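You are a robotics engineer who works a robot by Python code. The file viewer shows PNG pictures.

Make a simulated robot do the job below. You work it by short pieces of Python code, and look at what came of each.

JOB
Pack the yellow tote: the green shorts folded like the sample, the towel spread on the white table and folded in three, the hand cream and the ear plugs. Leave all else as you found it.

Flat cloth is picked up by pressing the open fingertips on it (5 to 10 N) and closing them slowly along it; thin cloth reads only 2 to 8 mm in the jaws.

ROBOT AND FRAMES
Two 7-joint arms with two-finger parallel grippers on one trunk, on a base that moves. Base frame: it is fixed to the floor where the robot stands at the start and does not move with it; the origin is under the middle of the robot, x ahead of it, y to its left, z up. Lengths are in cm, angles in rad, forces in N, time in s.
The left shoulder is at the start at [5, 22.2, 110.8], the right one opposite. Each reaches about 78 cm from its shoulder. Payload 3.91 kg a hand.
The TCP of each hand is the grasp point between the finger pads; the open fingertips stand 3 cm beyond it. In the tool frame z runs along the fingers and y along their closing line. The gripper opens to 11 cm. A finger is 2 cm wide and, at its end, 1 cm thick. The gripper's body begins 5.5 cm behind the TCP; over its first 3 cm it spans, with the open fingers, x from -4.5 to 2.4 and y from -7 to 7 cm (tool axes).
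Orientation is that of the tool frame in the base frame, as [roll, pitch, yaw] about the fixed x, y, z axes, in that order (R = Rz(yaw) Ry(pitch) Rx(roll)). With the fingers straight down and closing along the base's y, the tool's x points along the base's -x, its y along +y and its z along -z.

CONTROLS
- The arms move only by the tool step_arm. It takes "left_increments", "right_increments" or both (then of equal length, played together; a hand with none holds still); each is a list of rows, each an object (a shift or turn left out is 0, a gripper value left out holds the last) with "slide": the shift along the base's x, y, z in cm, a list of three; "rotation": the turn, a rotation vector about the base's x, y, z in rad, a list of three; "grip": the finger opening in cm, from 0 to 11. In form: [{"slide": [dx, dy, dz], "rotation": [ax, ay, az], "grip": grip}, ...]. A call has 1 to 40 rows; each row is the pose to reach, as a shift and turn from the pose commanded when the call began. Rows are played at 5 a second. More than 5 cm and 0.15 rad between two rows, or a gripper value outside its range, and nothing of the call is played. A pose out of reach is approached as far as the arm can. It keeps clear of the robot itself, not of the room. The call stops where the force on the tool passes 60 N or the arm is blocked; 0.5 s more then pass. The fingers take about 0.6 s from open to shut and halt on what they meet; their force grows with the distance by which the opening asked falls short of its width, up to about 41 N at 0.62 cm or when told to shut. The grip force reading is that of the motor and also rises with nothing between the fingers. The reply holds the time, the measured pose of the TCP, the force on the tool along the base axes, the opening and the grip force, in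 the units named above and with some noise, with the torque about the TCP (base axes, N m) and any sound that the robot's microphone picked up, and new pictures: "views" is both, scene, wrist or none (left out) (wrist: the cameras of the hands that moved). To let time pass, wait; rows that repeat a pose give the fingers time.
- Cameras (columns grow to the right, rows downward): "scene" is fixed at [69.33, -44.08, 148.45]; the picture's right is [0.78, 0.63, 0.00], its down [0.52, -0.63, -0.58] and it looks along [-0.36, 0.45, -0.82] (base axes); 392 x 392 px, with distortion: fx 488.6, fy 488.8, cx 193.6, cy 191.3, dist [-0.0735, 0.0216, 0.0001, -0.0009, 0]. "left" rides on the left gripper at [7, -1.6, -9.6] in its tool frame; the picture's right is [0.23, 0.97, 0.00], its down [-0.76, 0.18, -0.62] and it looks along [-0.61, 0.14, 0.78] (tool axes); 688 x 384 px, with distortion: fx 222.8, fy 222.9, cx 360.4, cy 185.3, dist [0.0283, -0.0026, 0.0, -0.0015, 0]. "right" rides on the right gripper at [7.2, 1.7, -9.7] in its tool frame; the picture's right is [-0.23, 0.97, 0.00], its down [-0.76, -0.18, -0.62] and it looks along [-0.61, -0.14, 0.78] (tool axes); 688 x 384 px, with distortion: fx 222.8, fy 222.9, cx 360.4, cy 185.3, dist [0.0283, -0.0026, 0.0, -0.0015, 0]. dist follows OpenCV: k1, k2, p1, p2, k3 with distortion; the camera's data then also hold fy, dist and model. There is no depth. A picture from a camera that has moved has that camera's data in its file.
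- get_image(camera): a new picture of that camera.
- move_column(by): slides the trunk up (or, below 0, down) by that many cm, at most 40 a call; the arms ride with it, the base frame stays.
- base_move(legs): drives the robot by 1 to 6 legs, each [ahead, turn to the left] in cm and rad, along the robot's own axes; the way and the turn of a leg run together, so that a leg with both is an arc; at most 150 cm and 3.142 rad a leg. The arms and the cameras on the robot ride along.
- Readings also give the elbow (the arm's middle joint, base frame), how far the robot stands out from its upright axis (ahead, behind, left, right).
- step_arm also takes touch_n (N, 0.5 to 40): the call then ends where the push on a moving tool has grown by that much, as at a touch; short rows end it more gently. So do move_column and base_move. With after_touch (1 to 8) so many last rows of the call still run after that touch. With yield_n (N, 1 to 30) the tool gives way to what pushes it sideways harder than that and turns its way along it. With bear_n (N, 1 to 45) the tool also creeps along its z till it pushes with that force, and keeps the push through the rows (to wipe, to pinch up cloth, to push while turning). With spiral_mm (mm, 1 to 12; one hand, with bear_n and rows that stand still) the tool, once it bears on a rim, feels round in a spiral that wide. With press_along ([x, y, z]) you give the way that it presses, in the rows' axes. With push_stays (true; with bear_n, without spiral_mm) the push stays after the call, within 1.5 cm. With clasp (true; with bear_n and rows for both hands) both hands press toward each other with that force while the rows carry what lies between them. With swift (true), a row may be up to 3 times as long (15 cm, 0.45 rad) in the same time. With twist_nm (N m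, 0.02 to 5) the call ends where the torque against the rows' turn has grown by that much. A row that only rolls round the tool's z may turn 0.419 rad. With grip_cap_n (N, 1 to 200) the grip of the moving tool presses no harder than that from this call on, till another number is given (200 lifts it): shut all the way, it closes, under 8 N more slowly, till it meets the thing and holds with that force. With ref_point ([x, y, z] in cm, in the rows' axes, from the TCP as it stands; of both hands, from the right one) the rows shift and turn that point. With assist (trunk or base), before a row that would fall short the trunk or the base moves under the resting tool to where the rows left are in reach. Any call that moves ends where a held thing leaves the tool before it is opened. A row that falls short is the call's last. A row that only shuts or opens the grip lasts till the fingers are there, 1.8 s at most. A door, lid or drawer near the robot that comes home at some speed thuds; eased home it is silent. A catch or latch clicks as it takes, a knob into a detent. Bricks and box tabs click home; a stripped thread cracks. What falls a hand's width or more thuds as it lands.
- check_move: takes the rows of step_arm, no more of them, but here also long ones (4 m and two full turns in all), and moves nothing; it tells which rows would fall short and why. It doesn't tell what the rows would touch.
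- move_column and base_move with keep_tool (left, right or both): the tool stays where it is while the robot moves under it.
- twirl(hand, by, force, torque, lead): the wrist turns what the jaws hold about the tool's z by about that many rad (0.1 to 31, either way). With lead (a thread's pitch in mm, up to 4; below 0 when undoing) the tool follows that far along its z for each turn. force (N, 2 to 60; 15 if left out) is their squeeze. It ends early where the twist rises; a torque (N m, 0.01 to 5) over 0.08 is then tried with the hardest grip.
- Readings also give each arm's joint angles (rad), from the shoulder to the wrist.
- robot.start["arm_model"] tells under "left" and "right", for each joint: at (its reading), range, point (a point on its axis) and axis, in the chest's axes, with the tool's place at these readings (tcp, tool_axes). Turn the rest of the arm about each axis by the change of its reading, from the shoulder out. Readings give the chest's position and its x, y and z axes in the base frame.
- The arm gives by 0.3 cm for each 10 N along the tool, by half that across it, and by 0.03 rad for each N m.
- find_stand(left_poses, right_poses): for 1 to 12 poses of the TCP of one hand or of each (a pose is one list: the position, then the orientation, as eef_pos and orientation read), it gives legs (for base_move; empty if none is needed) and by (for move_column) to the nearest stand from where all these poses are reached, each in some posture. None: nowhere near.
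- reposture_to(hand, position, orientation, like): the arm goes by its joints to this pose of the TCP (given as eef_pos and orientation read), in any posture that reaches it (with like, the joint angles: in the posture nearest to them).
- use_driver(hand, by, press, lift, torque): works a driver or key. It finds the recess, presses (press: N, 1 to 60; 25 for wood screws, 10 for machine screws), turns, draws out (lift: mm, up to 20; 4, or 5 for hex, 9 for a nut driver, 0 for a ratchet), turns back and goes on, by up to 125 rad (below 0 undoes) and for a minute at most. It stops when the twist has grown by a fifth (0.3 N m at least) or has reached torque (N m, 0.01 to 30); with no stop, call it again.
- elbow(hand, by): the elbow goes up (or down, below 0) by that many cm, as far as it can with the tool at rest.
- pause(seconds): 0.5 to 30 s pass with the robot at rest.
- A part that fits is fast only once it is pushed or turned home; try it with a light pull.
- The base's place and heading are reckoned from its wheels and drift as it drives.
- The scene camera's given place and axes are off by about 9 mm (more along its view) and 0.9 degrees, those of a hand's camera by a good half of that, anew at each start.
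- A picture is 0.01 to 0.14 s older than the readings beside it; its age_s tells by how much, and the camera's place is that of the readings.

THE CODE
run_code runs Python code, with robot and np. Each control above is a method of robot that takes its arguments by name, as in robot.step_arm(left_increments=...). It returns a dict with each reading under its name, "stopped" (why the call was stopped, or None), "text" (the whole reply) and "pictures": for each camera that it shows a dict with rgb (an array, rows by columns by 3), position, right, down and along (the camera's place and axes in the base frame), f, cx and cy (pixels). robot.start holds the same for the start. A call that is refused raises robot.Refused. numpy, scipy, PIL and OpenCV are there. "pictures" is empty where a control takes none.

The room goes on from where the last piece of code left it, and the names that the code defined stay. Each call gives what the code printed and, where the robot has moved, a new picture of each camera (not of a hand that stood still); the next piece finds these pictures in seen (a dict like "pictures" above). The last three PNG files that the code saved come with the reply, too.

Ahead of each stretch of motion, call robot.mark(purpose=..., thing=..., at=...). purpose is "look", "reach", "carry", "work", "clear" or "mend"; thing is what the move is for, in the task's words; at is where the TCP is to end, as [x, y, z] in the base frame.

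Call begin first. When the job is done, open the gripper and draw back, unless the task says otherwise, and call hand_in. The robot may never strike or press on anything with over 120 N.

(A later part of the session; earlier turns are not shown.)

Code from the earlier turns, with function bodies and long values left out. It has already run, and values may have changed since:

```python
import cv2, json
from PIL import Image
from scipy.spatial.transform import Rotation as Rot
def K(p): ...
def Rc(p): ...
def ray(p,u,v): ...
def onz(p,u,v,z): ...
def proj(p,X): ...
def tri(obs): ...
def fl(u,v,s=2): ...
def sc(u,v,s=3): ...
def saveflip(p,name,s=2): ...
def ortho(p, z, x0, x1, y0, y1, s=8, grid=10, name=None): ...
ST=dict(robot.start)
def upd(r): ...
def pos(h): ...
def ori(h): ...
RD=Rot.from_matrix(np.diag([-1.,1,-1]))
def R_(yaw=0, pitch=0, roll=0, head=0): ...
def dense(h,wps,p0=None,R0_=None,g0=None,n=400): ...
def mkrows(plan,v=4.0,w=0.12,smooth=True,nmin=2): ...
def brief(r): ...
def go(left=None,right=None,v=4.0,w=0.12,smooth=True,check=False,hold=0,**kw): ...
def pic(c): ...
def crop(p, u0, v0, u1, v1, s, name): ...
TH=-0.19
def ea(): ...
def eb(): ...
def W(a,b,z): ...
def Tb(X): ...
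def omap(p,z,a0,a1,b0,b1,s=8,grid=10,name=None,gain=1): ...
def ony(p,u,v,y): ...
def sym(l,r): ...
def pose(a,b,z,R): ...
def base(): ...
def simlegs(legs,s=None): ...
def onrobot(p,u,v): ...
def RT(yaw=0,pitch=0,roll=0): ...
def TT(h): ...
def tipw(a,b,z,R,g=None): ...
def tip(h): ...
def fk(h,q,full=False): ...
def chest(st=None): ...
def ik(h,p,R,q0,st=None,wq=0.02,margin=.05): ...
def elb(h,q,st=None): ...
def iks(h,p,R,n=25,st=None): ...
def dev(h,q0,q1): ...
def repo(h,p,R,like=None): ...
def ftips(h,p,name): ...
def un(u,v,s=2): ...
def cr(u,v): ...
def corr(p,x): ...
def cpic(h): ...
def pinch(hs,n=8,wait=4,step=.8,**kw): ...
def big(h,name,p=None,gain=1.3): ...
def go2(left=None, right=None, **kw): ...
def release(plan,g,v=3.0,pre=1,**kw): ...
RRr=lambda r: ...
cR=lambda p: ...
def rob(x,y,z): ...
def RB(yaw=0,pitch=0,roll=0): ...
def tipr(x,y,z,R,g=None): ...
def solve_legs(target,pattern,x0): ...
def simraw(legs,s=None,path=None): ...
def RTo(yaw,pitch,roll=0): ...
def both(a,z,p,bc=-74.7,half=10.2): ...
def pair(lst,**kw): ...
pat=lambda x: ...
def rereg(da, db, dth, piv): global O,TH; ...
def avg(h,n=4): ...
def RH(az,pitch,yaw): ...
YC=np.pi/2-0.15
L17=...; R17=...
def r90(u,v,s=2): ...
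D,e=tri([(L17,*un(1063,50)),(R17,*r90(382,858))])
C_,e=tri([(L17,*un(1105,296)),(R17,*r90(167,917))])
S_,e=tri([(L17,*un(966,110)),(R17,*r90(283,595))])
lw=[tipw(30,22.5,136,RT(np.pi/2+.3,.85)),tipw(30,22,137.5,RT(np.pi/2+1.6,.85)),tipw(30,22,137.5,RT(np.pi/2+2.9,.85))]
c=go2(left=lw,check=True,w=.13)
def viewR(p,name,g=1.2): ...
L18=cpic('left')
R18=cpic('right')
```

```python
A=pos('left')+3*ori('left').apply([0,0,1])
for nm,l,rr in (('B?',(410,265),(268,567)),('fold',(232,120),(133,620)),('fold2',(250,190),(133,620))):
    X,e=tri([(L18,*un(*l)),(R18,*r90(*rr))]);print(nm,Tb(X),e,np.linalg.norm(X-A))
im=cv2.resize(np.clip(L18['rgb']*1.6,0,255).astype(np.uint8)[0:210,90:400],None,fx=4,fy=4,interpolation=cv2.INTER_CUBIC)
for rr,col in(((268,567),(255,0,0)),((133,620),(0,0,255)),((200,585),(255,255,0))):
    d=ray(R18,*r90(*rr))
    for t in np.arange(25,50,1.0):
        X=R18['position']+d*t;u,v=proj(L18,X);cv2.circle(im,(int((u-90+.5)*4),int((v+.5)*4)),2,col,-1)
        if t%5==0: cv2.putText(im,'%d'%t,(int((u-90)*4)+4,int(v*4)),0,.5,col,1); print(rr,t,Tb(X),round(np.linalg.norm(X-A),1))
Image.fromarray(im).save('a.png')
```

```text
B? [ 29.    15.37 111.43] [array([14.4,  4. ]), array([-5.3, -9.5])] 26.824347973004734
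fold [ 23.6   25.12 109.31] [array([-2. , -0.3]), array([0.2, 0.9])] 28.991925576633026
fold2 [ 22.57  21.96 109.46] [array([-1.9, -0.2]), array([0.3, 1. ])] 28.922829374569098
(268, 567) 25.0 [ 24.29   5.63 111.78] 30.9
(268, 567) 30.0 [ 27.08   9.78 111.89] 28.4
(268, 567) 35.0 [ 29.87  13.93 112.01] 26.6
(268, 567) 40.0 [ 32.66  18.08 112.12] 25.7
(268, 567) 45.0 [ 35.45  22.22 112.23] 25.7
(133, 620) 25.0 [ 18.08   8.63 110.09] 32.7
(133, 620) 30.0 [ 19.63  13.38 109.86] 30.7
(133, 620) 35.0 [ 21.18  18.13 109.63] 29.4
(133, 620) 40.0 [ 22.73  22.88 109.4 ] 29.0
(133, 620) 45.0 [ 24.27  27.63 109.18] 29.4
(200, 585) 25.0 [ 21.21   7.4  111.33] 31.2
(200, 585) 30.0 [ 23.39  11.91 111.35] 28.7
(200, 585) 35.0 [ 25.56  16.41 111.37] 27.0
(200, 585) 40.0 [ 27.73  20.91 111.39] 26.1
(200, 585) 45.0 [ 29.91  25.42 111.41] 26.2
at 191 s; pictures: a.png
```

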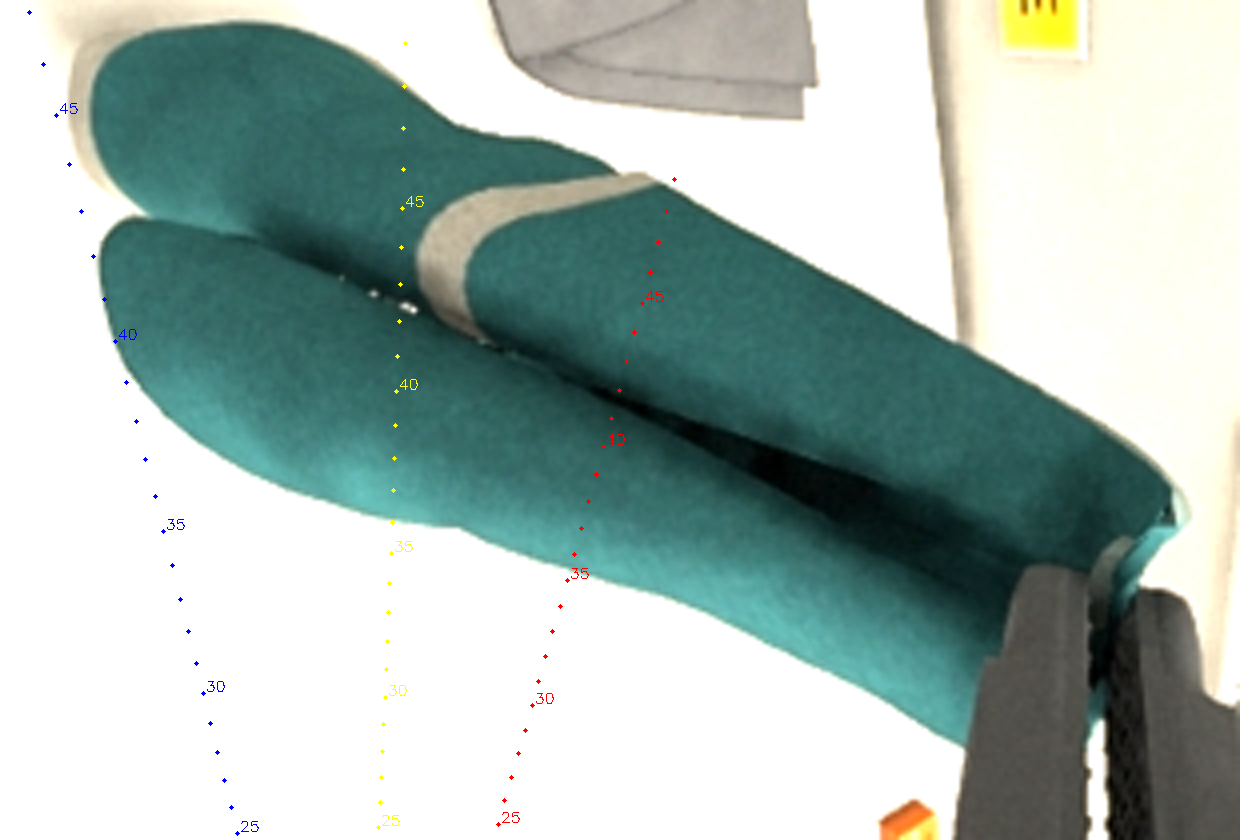

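```python
lw=[tipw(28,21,137.3,RH(-.5,.85,np.pi/2+2.7)),tipw(26,20,137.2,RH(-1.0,.85,np.pi/2+2.5))]
rw=[tipw(19.3,-1,111,RH(1.5,1.55,-2.35),5),tipw(19,1,113,RH(np.pi/2,np.pi/2,-np.pi+1e-3),5)]
rows=mkrows({'left':[(w[0],w[1]) for w in lw],'right':rw},3,.12)
for k in rows: rows[k]+=[dict(rows[k][-1]) for _ in range(2)]
c=robot.check_move(**rows);print(c['text'])
if 'every row' in c['text']:
    robot.mark(purpose='reach',thing='towel',at=list(map(float,rw[-1][0])))
    r=upd(robot.step_arm(**rows));brief(r)
    L19=cpic('left');R19=cpic('right')
    for p,n in((L19,'l.png'),(R19,'r.png')): Image.fromarray(np.clip(p['rgb']*1.3,0,255).astype(np.uint8)).resize((1376,768),Image.LANCZOS).save(n)
```

```text
every row is in reach
t 196.8 stop=None
 left p[81.34, 20.03, 139.2] o[2.395, -0.463, -0.065] F[-1.5, -0.7, -0.7] w0.59 gf5.7
 right p[71.33, -2.44, 113.01] o[2.262, -1.567, 2.271] F[-1.2, 0.3, -3.8] w5.08 gf0.0
  | left joints allow a turn about the tool's z of: [3.84, -2.618]
  | right joints allow a turn about the tool's z of: [4.887, -2.443]
  | stops so far: 1
at 197 s; pictures: scene, right, left, l.png, r.png
```

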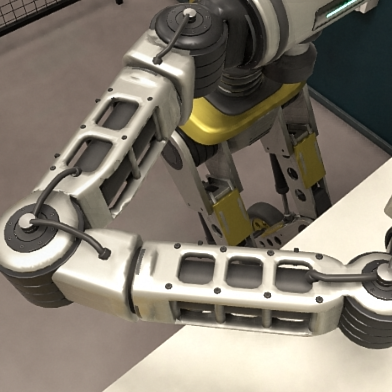

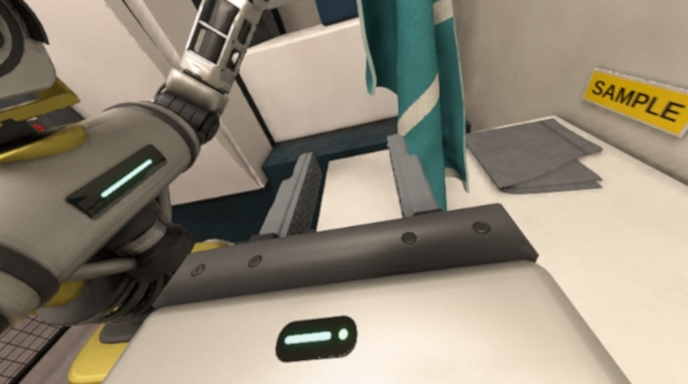

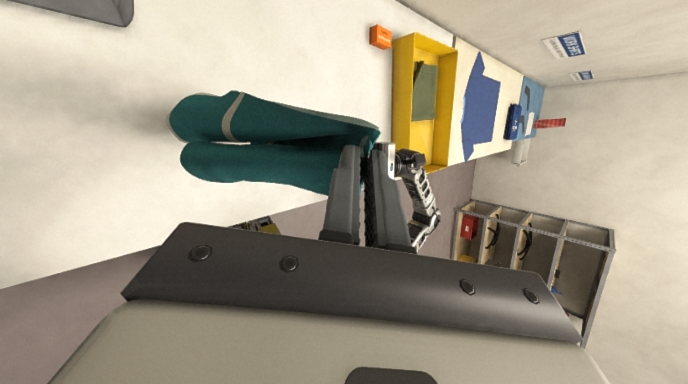

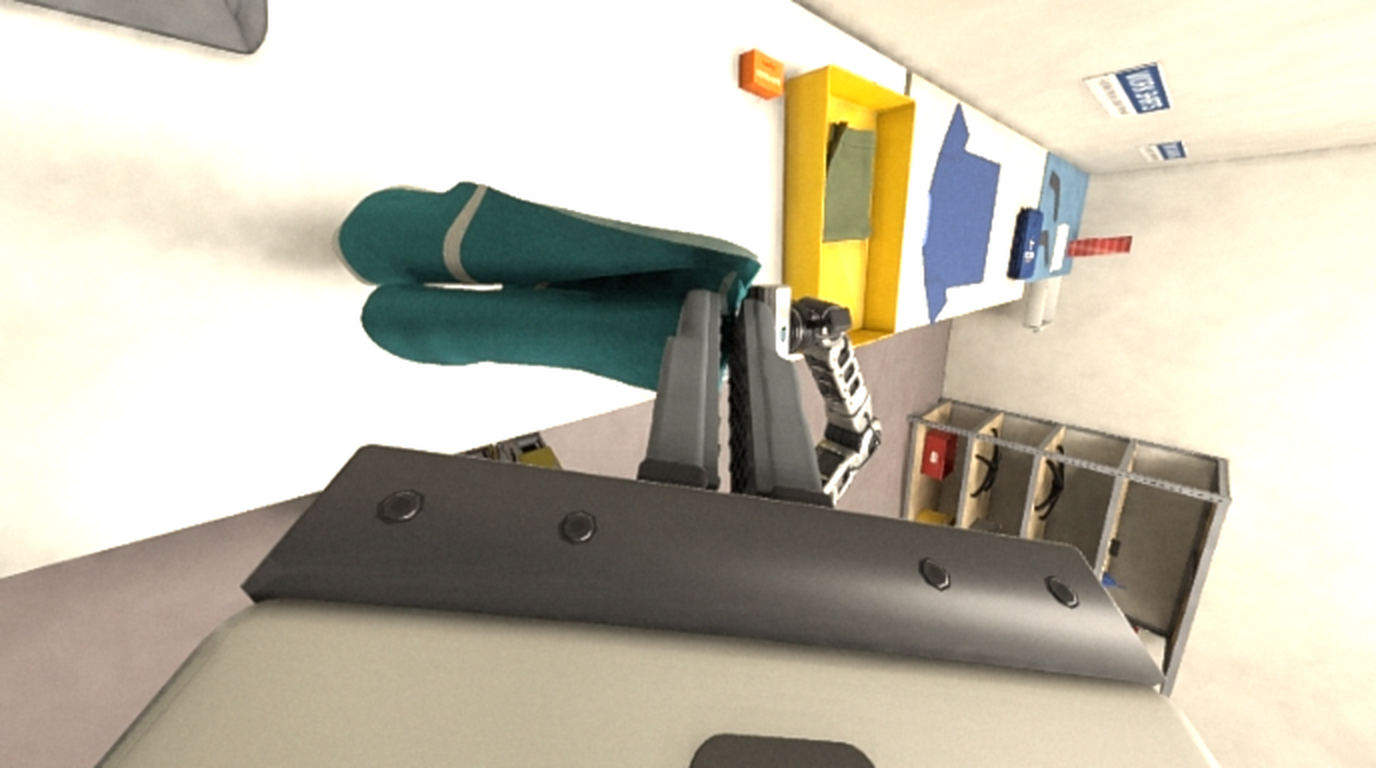

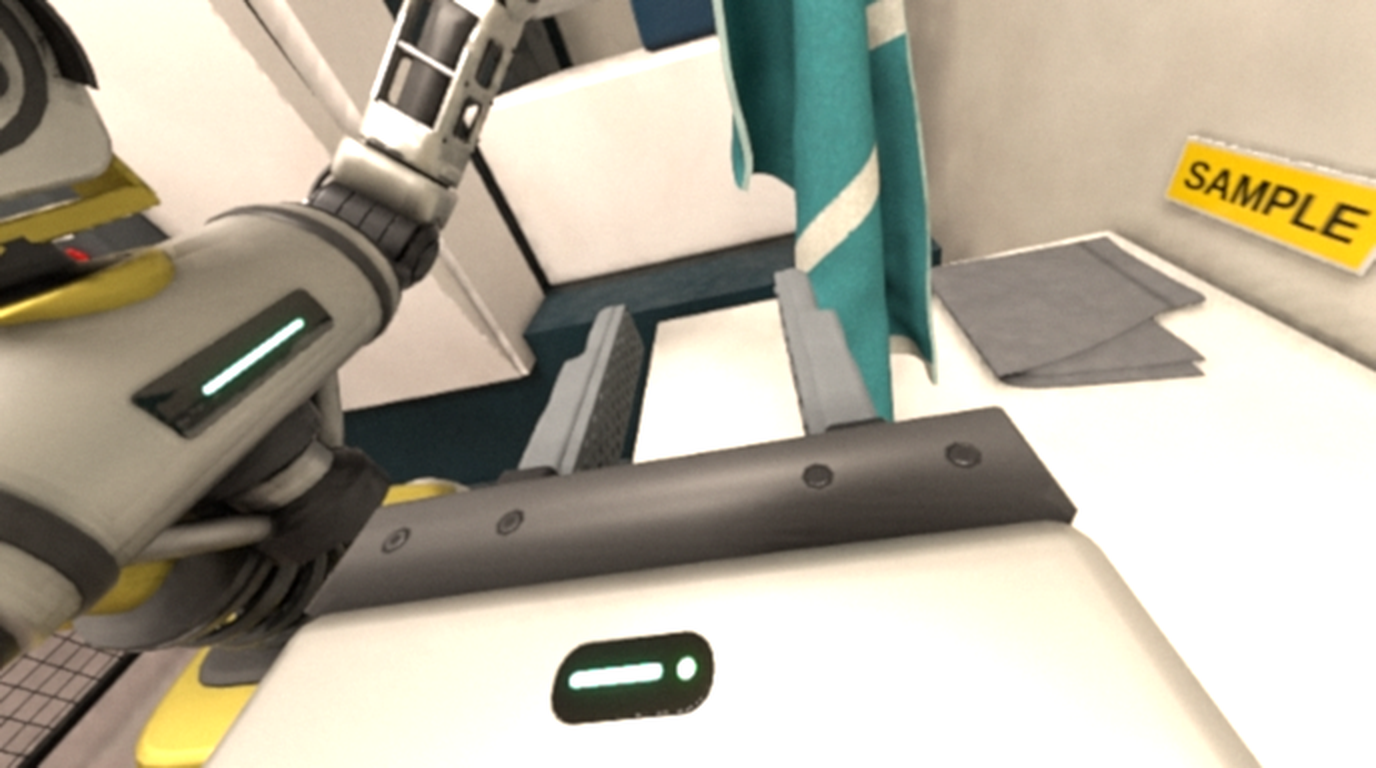

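```python
R19=cpic('right');A=pos('left')+3*ori('left').apply([0,0,1])
d=ray(R19,*un(743,189))
for t in np.arange(22,36,2.): X=R19['position']+d*t;print(t,Tb(X),round(np.linalg.norm(X-A),1))
RG=RH(np.pi/2,np.pi/2,-np.pi+1e-3)
go(right=[tipw(19.3,10,111.5,RG,4.5)],v=3)
R20=cpic('right')
a=cv2.resize(np.clip(R19['rgb']*1.3,0,255).astype(np.uint8)[0:190,270:480],None,fx=3,fy=3,interpolation=cv2.INTER_CUBIC)
b=cv2.resize(np.clip(R20['rgb']*1.3,0,255).astype(np.uint8)[0:190,270:480],None,fx=3,fy=3,interpolation=cv2.INTER_CUBIC)
Image.fromarray(np.hstack([a,b])).save('a.png')
```

```text
22.0 [ 20.82   8.74 114.48] 25.9
24.0 [ 20.79  10.66 113.9 ] 25.7
26.0 [ 20.75  12.57 113.33] 25.6
28.0 [ 20.71  14.49 112.75] 25.6
30.0 [ 20.67  16.4  112.18] 25.9
32.0 [ 20.63  18.32 111.6 ] 26.2
34.0 [ 20.59  20.23 111.03] 26.8
t 200.4 stop=None
 left p[81.35, 20.04, 139.22] o[2.395, -0.463, -0.063] F[-0.9, -1.3, -0.8] w0.59 gf5.4
 right p[73.25, 6.41, 111.48] o[-0.951, -1.567, -0.806] F[-2.7, 0.3, -3.9] w4.58 gf0.1
  | right joints allow a turn about the tool's z of: [5.236, -2.443]
  | stops so far: 1
at 200 s; pictures: scene, right, a.png
```

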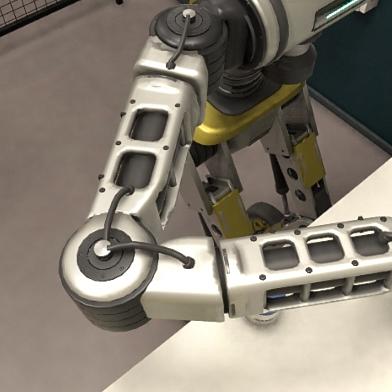

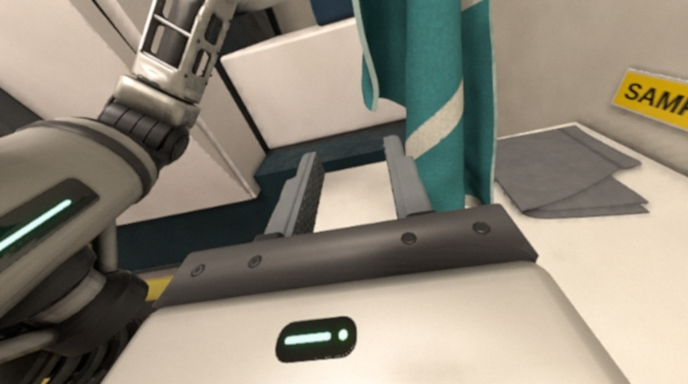

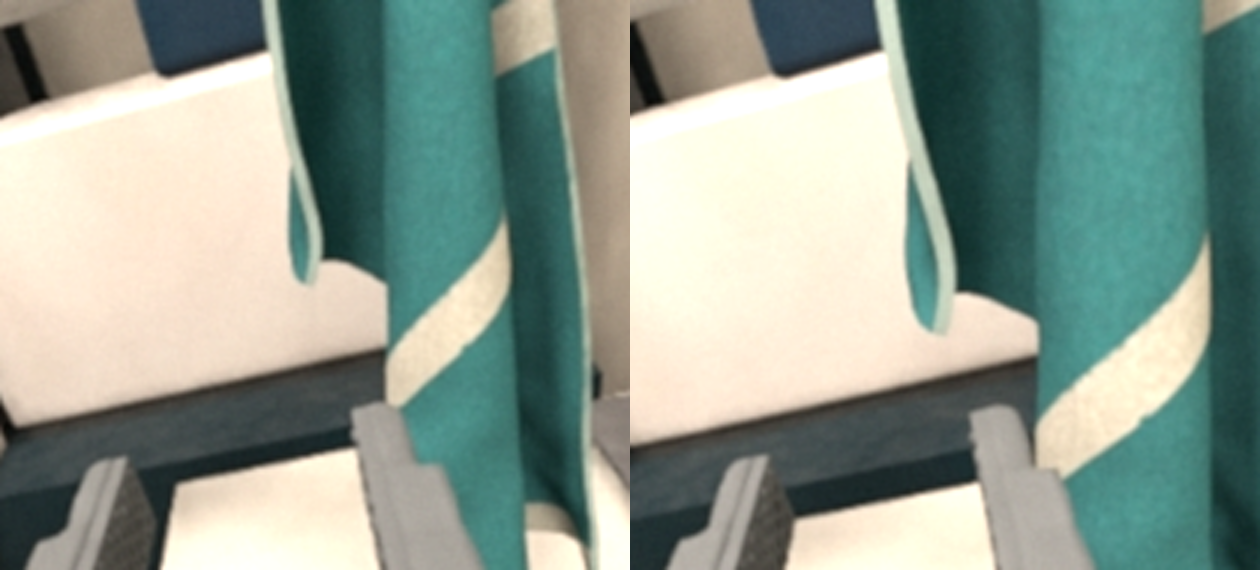

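```python
c3=lambda u,v:(270+(u+.5)/3-.5,(v+.5)/3-.5)
B,e=tri([(R19,*c3(310,283)),(R20,*c3(311,334))]);print('B',Tb(B),e,np.linalg.norm(B-A))
X,e=tri([(R19,*c3(390,405)),(R20,*c3(410,485))]);print('stripe low left',Tb(X),e)
X,e=tri([(R19,*c3(503,217)),(R20,*c3(577,236))]);print('stripe right',Tb(X),e)
for uv in((311,334),(318,290),(285,160),(255,0),(410,300),(278,260)):
    d=ray(R20,*c3(*uv));o=R20['position'];t=(Tb(B)[1]-Tb(o)[1])/(d[:2]@eb());print(uv,Tb(o+d*t))
```

```text
B [ 21.05  13.83 112.91] [array([ 1.2, -0.1]), array([-1.7,  0.2])] 25.56865235779571
stripe low left [ 23.48  16.52 105.91] [array([-0.1,  0.1]), array([ 0.2, -0. ])]
stripe right [ 28.67  16.45 112.86] [array([-0. ,  0.1]), array([ 0., -0.])]
(311, 334) [ 21.18  13.83 112.9 ]
(318, 290) [ 21.56  13.83 113.93]
(285, 160) [ 21.37  13.83 116.81]
(255, 0) [ 21.38  13.83 119.53]
(410, 300) [ 23.75  13.83 113.16]
(278, 260) [ 20.75  13.83 114.83]
at 200 s; pictures: none, as the robot has not moved
```

```python
robot.mark(purpose='reach',thing='towel',at=list(map(float,tipw(21.1,17.5,114.4,RG)[0])))
go(right=[tipw(21.0,11.8,114.0,RG,3.1),tipw(21.05,17.5,114.4,RG,3.1)],v=2)
R21=cpic('right')
b=cv2.resize(np.clip(R21['rgb']*1.3,0,255).astype(np.uint8)[30:260,250:470],None,fx=5,fy=5,interpolation=cv2.INTER_CUBIC)
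Image.fromarray(b).save('a.png')
```

```text
t 202.1 stop=None
 left p[81.34, 20.03, 139.22] o[2.395, -0.463, -0.063] F[-0.4, -0.9, -1.8] w0.59 gf5.6
 right p[76.28, 13.43, 114.39] o[-0.66, -1.569, -1.089] F[-0.9, -0.9, -2.2] w3.07 gf0.0
  | right joints allow a turn about the tool's z of: [5.411, -2.443]
  | stops so far: 1
at 202 s; pictures: scene, right, a.png
```

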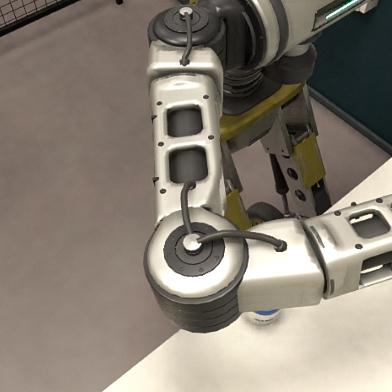

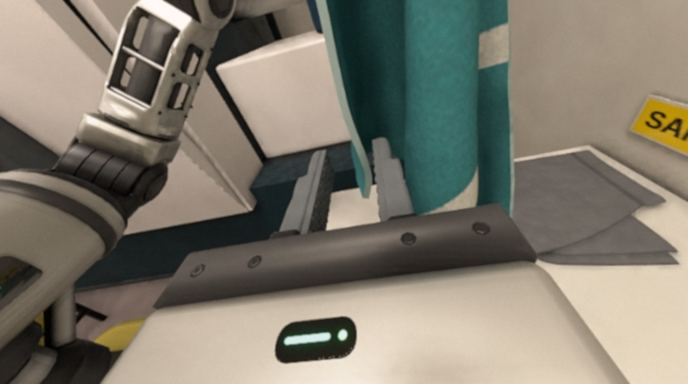

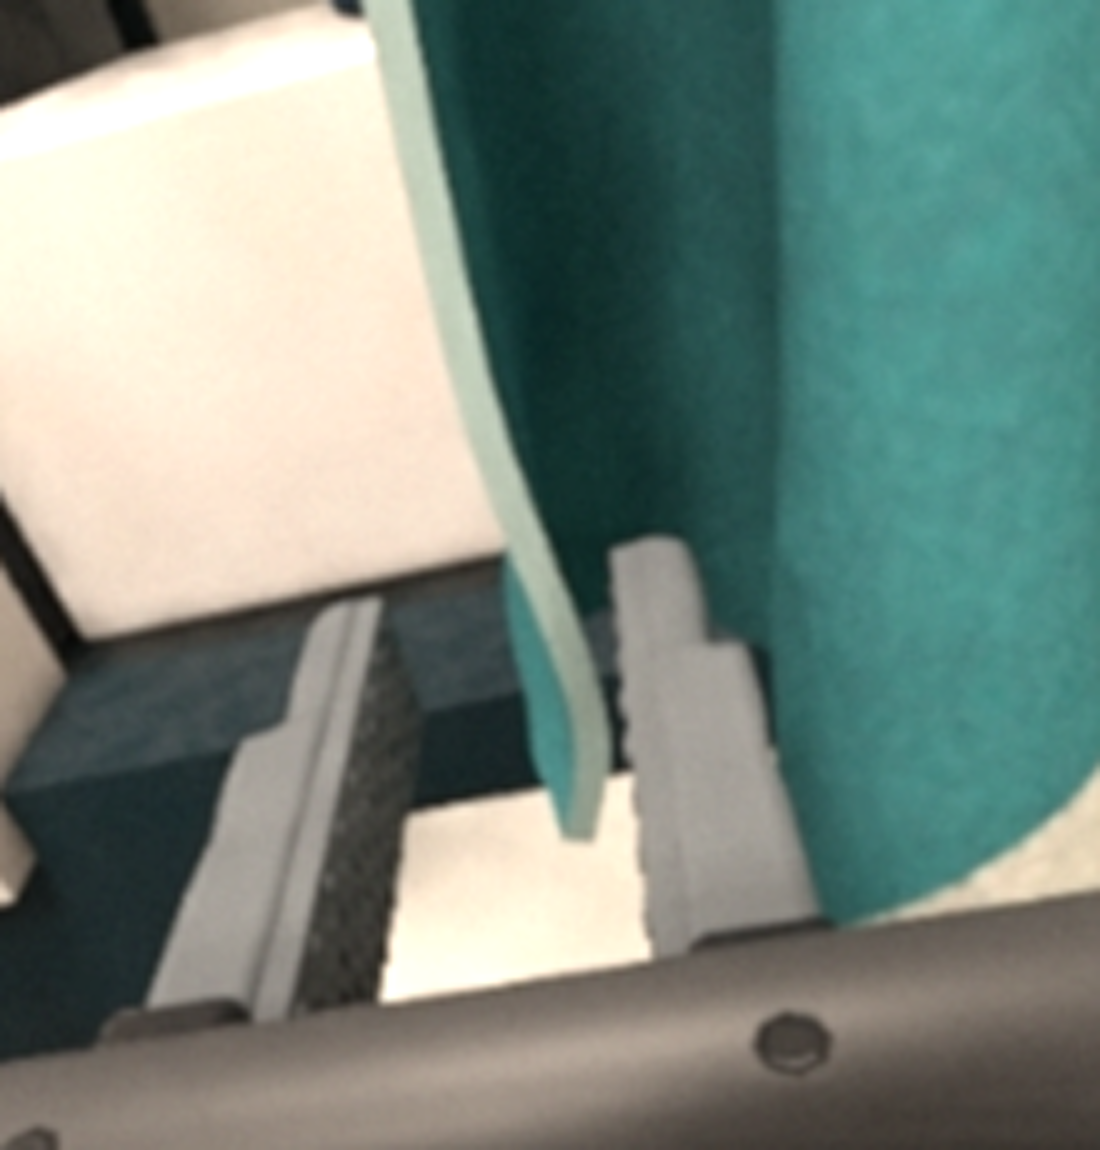

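```python
c5=lambda u,v:(250+(u+.5)/5-.5,30+(v+.5)/5-.5)
B,e=tri([(R19,*c3(310,283)),(R20,*c3(311,334)),(R21,*c5(578,838))]);print('B',Tb(B),e,tip('right'))
if Tb(B)[1]<15.3:
    robot.mark(purpose='work',thing='towel',at=list(map(float,pos('right'))))
    r=upd(robot.step_arm(right_increments=[{'grip':1.6},{'grip':0.0}]));brief(r)
```

```text
B [ 21.12  15.61 112.29] [array([2. , 0.5]), array([-0.4, -0.5]), array([-3.1, -0.2])] [ 21.    17.49 114.39]
at 202 s; pictures: none, as the robot has not moved
```

```python
robot.mark(purpose='work',thing='towel',at=list(map(float,tipw(21.05,19.2,113.7,RG)[0])))
rows=mkrows({'right':[tipw(21.05,19.2,113.7,RG)]},2)['right_increments']
rows+=[dict(rows[-1],grip=1.6),dict(rows[-1],grip=0.0)]
r=upd(robot.step_arm(right_increments=rows));brief(r)
R21=cpic('right')
b=cv2.resize(np.clip(R21['rgb']*1.3,0,255).astype(np.uint8)[30:260,250:470],None,fx=4,fy=4,interpolation=cv2.INTER_CUBIC)
Image.fromarray(b).save('a.png');print(tip('left'),tip('right'),np.linalg.norm(tip('left')-tip('right')))
```

```text
t 203.8 stop=None
 left p[81.35, 20.04, 139.21] o[2.395, -0.463, -0.063] F[-1.8, 0.4, -2.7] w0.59 gf5.7
 right p[76.61, 15.12, 113.67] o[2.164, -1.567, 2.363] F[-2.1, 0.7, -4.1] w0.3 gf40.7
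  | right joints allow a turn about the tool's z of: [5.411, -2.443]
  | stops so far: 1
[ 26.02  20.   137.24] [ 21.04  19.21 113.66] 24.113085659035857
at 204 s; pictures: scene, right, a.png
```

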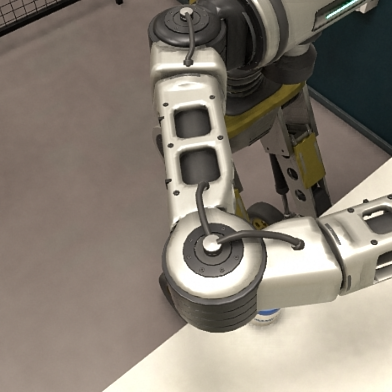

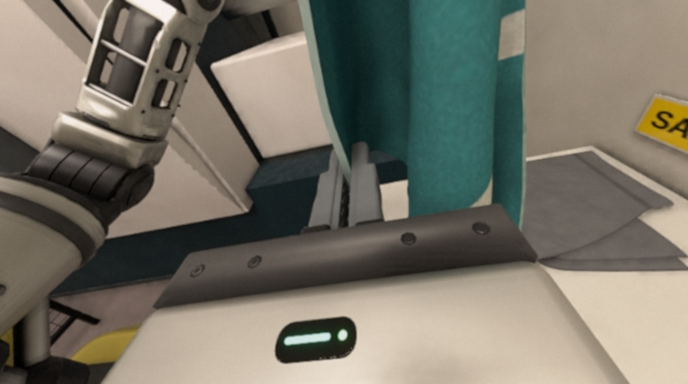

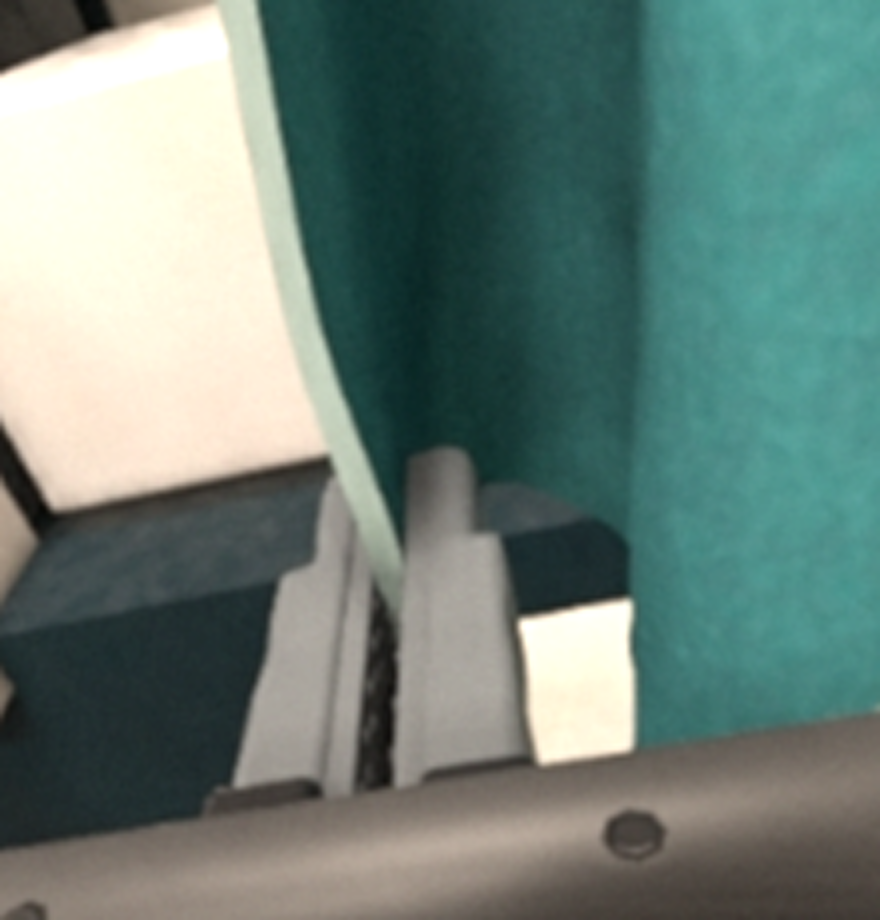

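```python
def RP(yaw,pitch,inroll=0,head=0): return Rot.from_euler('z',TH+head)*Rot.from_euler('y',-pitch)*Rot.from_euler('x',inroll)*Rot.from_euler('z',yaw)*RD
YA=1.5*np.pi
lw=[tipw(28,20,137,RH(-.75,.9,np.pi/2+2.6)),tipw(32,19.3,135.5,RP(YA-.2,.9,-.5)),tipw(37,18.4,133,RP(YA,1.0,-.5))]
rw=[tipw(24,9,117,RP(-np.pi/2,.3,1.2)),tipw(30,-.6,123.5,RP(-np.pi/2,.65,.7)),tipw(37,-5.3,133,RP(-np.pi/2,1.0,.2))]
print([np.linalg.norm((a[0]+3*a[1].apply([0,0,1]))-(b[0]+3*b[1].apply([0,0,1]))) for a,b in zip(lw,rw)])
c=go2(left=lw,right=rw,check=True,w=.11)
if 'every row' in c['text']:
    robot.mark(purpose='work',thing='towel',at=list(map(float,rw[-1][0])))
    go2(left=lw,right=rw,w=.11)
    L22=cpic('left');R22=cpic('right')
    for p,n in((L22,'l.png'),(R22,'r.png')): Image.fromarray(np.clip(p['rgb']*1.2,0,255).astype(np.uint8)).resize((1376,768),Image.LANCZOS).save(n)
```

```text
[np.float64(23.173260452512935), np.float64(23.324021951627472), np.float64(23.7)]
19 rows; every row is in reach
t 208.0 stop=None
 left p[90.71, 16.18, 134.35] o[2.084, 0.262, 0.958] F[-2.6, -0.3, -0.1] w0.59 gf6.0
 right p[85.91, -9.1, 134.64] o[2.133, -0.105, 1.555] F[-1.6, 1.0, -3.1] w0.29 gf41.5
  | left joints allow a turn about the tool's z of: [5.061, -0.873]
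  | right joints allow a turn about the tool's z of: [4.014, -2.094]
  | stops so far: 1
tips [ 36.93  18.37 132.93] [ 37.04  -5.34 133.05]
at 208 s; pictures: scene, right, left, l.png, r.png
```

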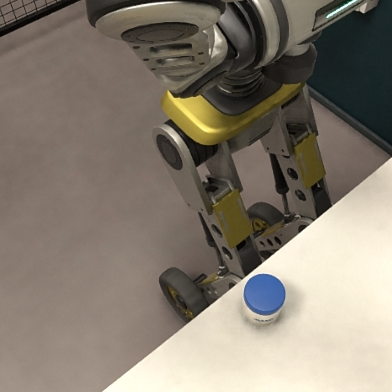

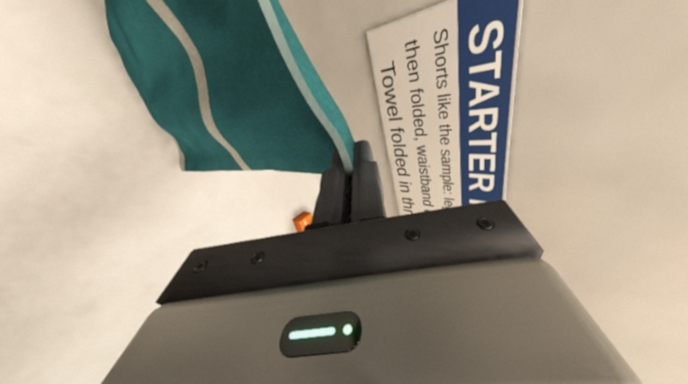

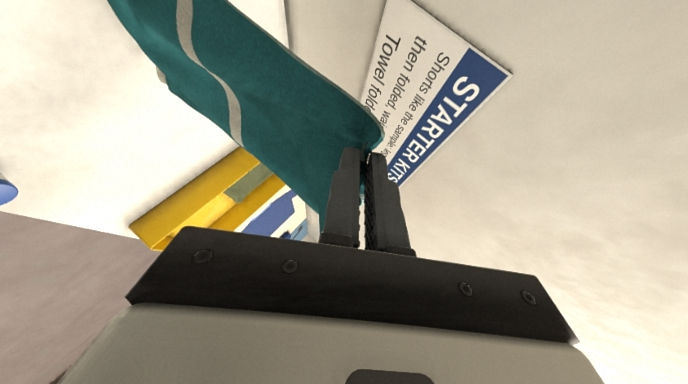

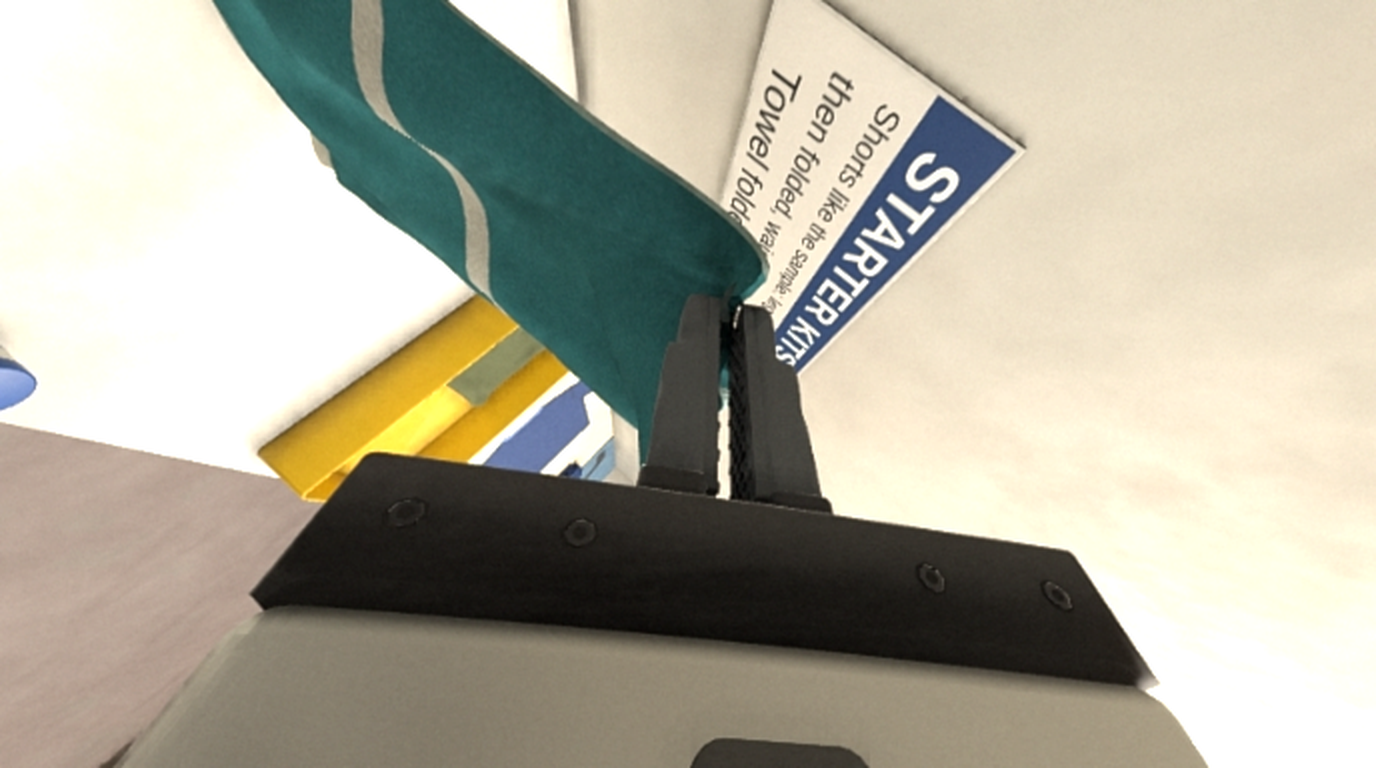

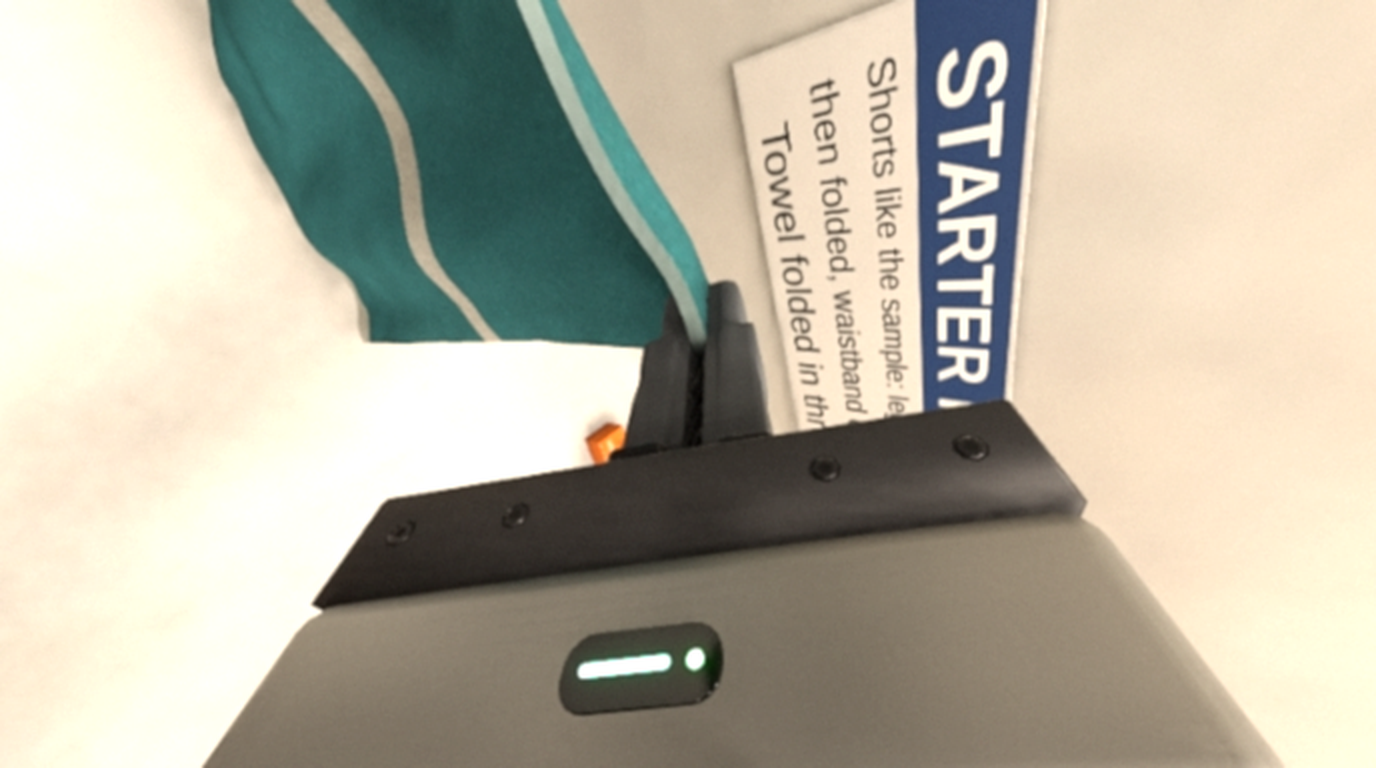

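```python
X,e=tri([(L22,*un(337,182)),(R22,*un(370,342))]);print('C',Tb(X),e)
X,e=tri([(L22,*un(495,305)),(R22,*un(490,340))]);print('stripe',Tb(X),e)
def tw(a,z,p,bl=18.6,br=-6.0,rl=-.5,rr=.15): return tipw(a,bl,z,RP(YA,p,rl)),tipw(a,br,z,RP(-np.pi/2,p,rr))
def pairs(lst):
    ws=[tw(*x) for x in lst];return [w[0] for w in ws],[w[1] for w in ws]
lw,rw=pairs([(48,131.5,1.2),(55,128.5,1.35)])
lw2,rw2=pairs([(51,125.5,1.3),(31,106,1.0),(11,86,.65),(7.5,82.5,.6)])
c=go2(left=lw+lw2,right=rw+rw2,check=True,v=3)
```

```text
C [37.37 -9.77 90.89] [array([-0.4,  0.1]), array([ 0.4, -0.1])]
stripe [ 38.49  -8.84 111.38] [array([ 1.7, -0.5]), array([-2.3,  0.7])]
29 rows; left hand would fall short: row 25, 26, 27, 28, 29 (row 25: joint 4 at its end (1 is at the shoulder); short by 3.1 cm and 0.035 rad; the last pose is in reach with the trunk moved by 5.0 cm; with assist the robot looks for a place from which the rows are in reach)
right hand would fall short: row 23, 24, 25, 26, 27, 28, 29 (row 23: joint 4 at its end (1 is at the shoulder); short by 2.9 cm and 0.035 rad; the last pose is in reach with the trunk moved by 10.0 cm; with assist the robot looks for a place from which the rows are in reach)
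at 210 s; pictures: scene
```

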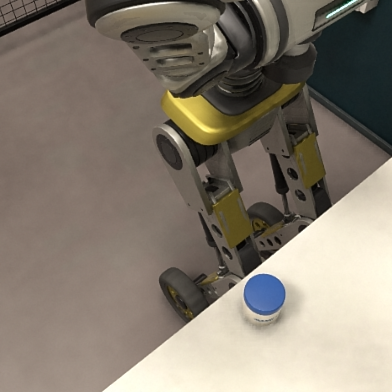

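```python
lw,rw=pairs([(48,131,1.2),(55.5,127,1.35)])
lw2,rw2=pairs([(52.5,124.3,1.3),(32,105,.9),(13,86,.42,18.6,-6,-.4,.05),(10,82.3,.35,18.6,-6,-.4,0)])
c=go2(left=lw+lw2,right=rw+rw2,check=True,v=3)
if 'every row' in c['text']:
    robot.mark(purpose='work',thing='towel',at=list(map(float,rw2[-1][0])))
    go2(left=lw,right=rw,v=2.5,hold=2)
    go2(left=lw2,right=rw2,v=2.8,smooth=False)
    L23=cpic('left');R23=cpic('right')
    a=omap(L23,80.3,0,66,-20,30,s=12,grid=5,gain=1.1);b=omap(R23,80.3,0,66,-20,30,s=12,grid=5,gain=1.1)
    Image.fromarray(np.hstack([a,b])).save('a.png')
```

```text
28 rows; right hand would fall short: row 26, 27, 28 (row 26: joint 4 at its end (1 is at the shoulder); short by 2.1 cm and 0.035 rad; the last pose is in reach with the trunk moved by 5.0 cm; with assist the robot looks for a place from which the rows are in reach)
at 212 s; pictures: scene
```

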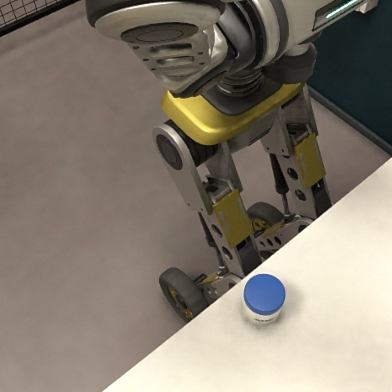

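```python
robot.mark(purpose='work',thing='towel',at=list(map(float,pos('right'))))
r=upd(robot.move_column(by=11,keep_tool='both'));brief(r);print(ST['chest position'],tip('left'),tip('right'))
lw,rw=pairs([(48,131,1.15),(55.5,127,1.25)])
lw2,rw2=pairs([(52.5,124.3,1.2),(32,105,.95),(13,86,.7),(10,82.5,.65)])
c=go2(left=lw+lw2,right=rw+rw2,check=True,v=3)
if 'every row' in c['text']:
    robot.mark(purpose='work',thing='towel',at=list(map(float,rw2[-1][0])))
    go2(left=lw,right=rw,v=2.5,hold=2)
    go2(left=lw2,right=rw2,v=2.8,smooth=False)
    L23=cpic('left');R23=cpic('right')
    a=omap(L23,80.3,0,66,-20,30,s=12,grid=5,gain=1.1);b=omap(R23,80.3,0,66,-20,30,s=12,grid=5,gain=1.1)
    Image.fromarray(np.hstack([a,b])).save('a.png')
```

```text
t 214.4 stop=None
 left p[90.74, 16.19, 134.34] o[2.082, 0.262, 0.96] F[-0.7, -0.5, -2.3] w0.59 gf5.7
 right p[85.91, -9.05, 134.54] o[2.135, -0.106, 1.557] F[-0.5, -1.0, -0.5] w0.29 gf41.0
  | stops so far: 1
[33.49, 17.01, 121.67] [ 36.96  18.39 132.92] [ 37.03  -5.29 132.94]
29 rows; right hand would fall short: row 24, 25, 26, 27, 28, 29 (row 24: joint 5 at its end (1 is at the shoulder); short by 2.2 cm and 0.0 rad; another posture of the arm reaches the last pose; with assist the robot looks for a place from which the rows are in reach)
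at 214 s; pictures: scene
```

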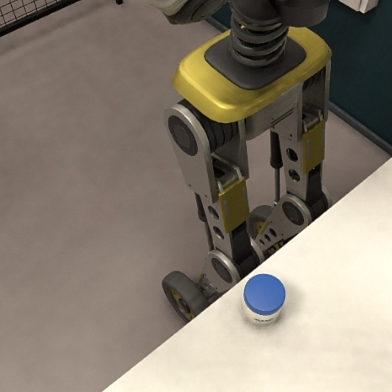

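```python
print(ST['right_joint angles'],ST['left_joint angles'])
cands={}
for nm,(p1,p2,p3,rr) in dict(a=(.7,.5,.45,.15),b=(.7,.5,.45,-.15),c=(.95,.7,.65,-.25),d=(.6,.35,.3,0),e=(.95,.7,.65,.45)).items():
    l2,r2=pairs([(52.5,124.3,1.2),(32,105,p1,18.6,-6,-.5,(rr+.15)/2),(13,86,p2,18.6,-6,-.45,rr),(10,82.5,p3,18.6,-6,-.45,rr)])
    print(nm,end=' ');c=go2(left=lw+l2,right=rw+r2,check=True,v=3);cands[nm]=(l2,r2,'every row' in c['text'])
```

```text
[2.628, 0.649, -2.253, 1.677, -1.456, 0.768, -0.635] [2.215, 0.679, -1.744, 1.6, -1.497, 0.789, 2.353]
a 29 rows; every row is in reach
b 29 rows; every row is in reach
c 29 rows; every row is in reach
d 28 rows; every row is in reach
e 29 rows; every row is in reach
at 215 s; pictures: scene
```

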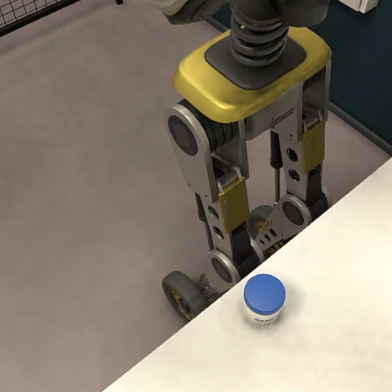

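```python
robot.mark(purpose='work',thing='towel',at=list(map(float,cands['a'][1][-1][0])))
go2(left=lw,right=rw,v=2.5,hold=2)
lw2,rw2,_=cands['a']
c=go2(left=lw2,right=rw2,v=2.8,smooth=False,check=True)
if 'every row' in c['text']:
    go2(left=lw2,right=rw2,v=2.8,smooth=False)
    L23=cpic('left');R23=cpic('right')
    a=omap(L23,80.3,0,66,-20,30,s=12,grid=5,gain=1.1);b=omap(R23,80.3,0,66,-20,30,s=12,grid=5,gain=1.1)
    Image.fromarray(np.hstack([a,b])).save('a.png')
```

```text
t 218.4 stop=None
 left p[108.72, 13.1, 127.87] o[1.857, 0.148, 0.909] F[-1.7, -1.3, -1.3] w0.59 gf6.0
 right p[103.61, -12.93, 128.13] o[1.888, -0.051, 1.536] F[-1.1, 0.9, -0.8] w0.29 gf40.9
  | left joints allow a turn about the tool's z of: [4.538, -2.269]
  | right joints allow a turn about the tool's z of: [4.363, -2.443]
  | stops so far: 1
tips [ 55.48  18.6  127.03] [ 55.48  -6.02 127.2 ]
24 rows; every row is in reach
t 224.1 stop=None
 left p[65.28, 20.98, 84.94] o[2.648, 0.4, 1.18] F[0.3, -1.0, 0.8] w0.59 gf5.6
 right p[60.47, -4.94, 85.23] o[2.684, -0.127, 1.457] F[0.1, 1.3, -0.4] w0.29 gf41.2
  | left joints allow a turn about the tool's z of: [6.109, -1.396]
  | right joints allow a turn about the tool's z of: [3.316, -2.967]
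  | stops so far: 1
tips [10.01 18.62 82.51] [10.09 -6.01 82.56]
at 224 s; pictures: scene, right, left, a.png
```

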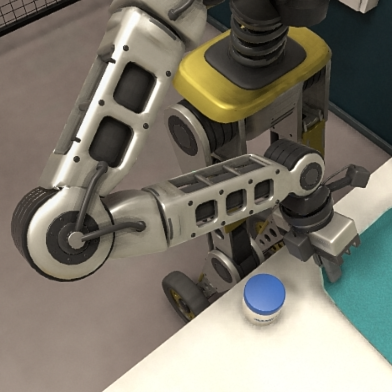

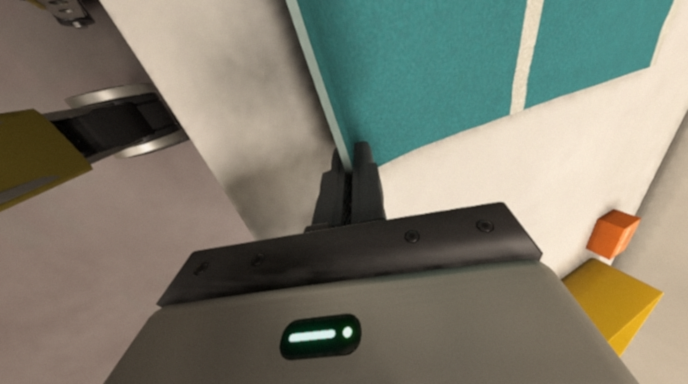

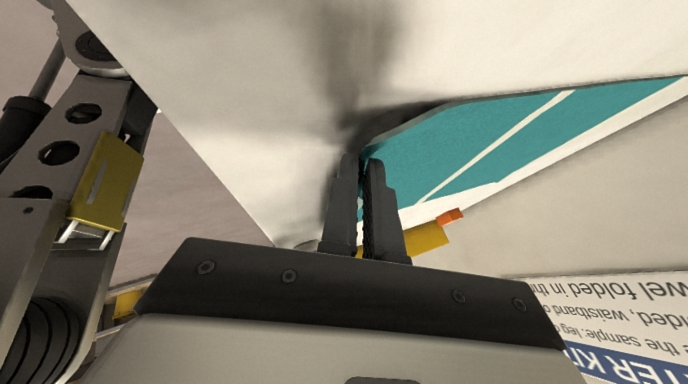

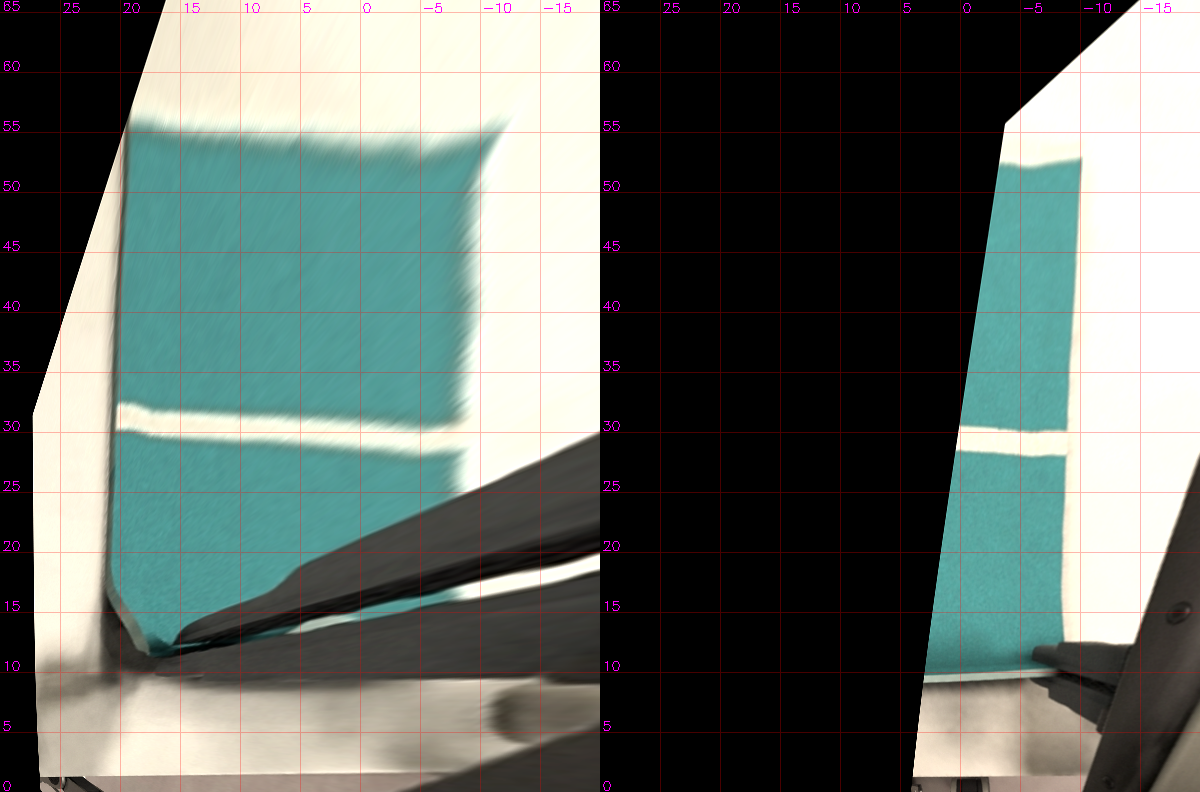

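```python
l1,r1=pairs([(6.8,82.6,.42,19.5,-6,-.4,.15),(6.5,88,.35,20,-6,-.35,.15)])
lw=[(l1[0][0],l1[0][1],2.6),(l1[1][0],l1[1][1],4),tipw(26,19,108,RP(YA,.1,-.1),7)]
rw=[(r1[0][0],r1[0][1],2.6),(r1[1][0],r1[1][1],4),tipw(26,-6,108,RP(-np.pi/2,.1,.15),7)]
c=go(left=lw,right=rw,check=True,v=3)
if 'every row' in c['text']:
    robot.mark(purpose='clear',thing='towel',at=list(map(float,lw[-1][0])))
    release({'left':lw,'right':rw},2.6,v=3,pre=2)
    L24=avg('left',2);R24=avg('right',2)
    a=omap(L24,80.25,0,66,-20,30,s=12,grid=5,gain=1.0);b=omap(R24,80.25,0,66,-20,30,s=12,grid=5,gain=1.0)
    Image.fromarray(np.hstack([a,b])).save('a.png')
```

```text
14 rows; left hand would fall short: row 5, 6, 7 (row 5: joint 4 at its end (1 is at the shoulder); short by 2.6 cm and 0.035 rad; another posture of the arm reaches the last pose; with assist the robot looks for a place from which the rows are in reach)
right hand would fall short: row 1, 3, 4, 5, 6, 7, 8, 9 (row 1: joint 5 at its end (1 is at the shoulder); short by 1.1 cm and 0.0 rad; another posture of the arm reaches the last pose; with assist the robot looks for a place from which the rows are in reach)
at 224 s; pictures: scene
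```

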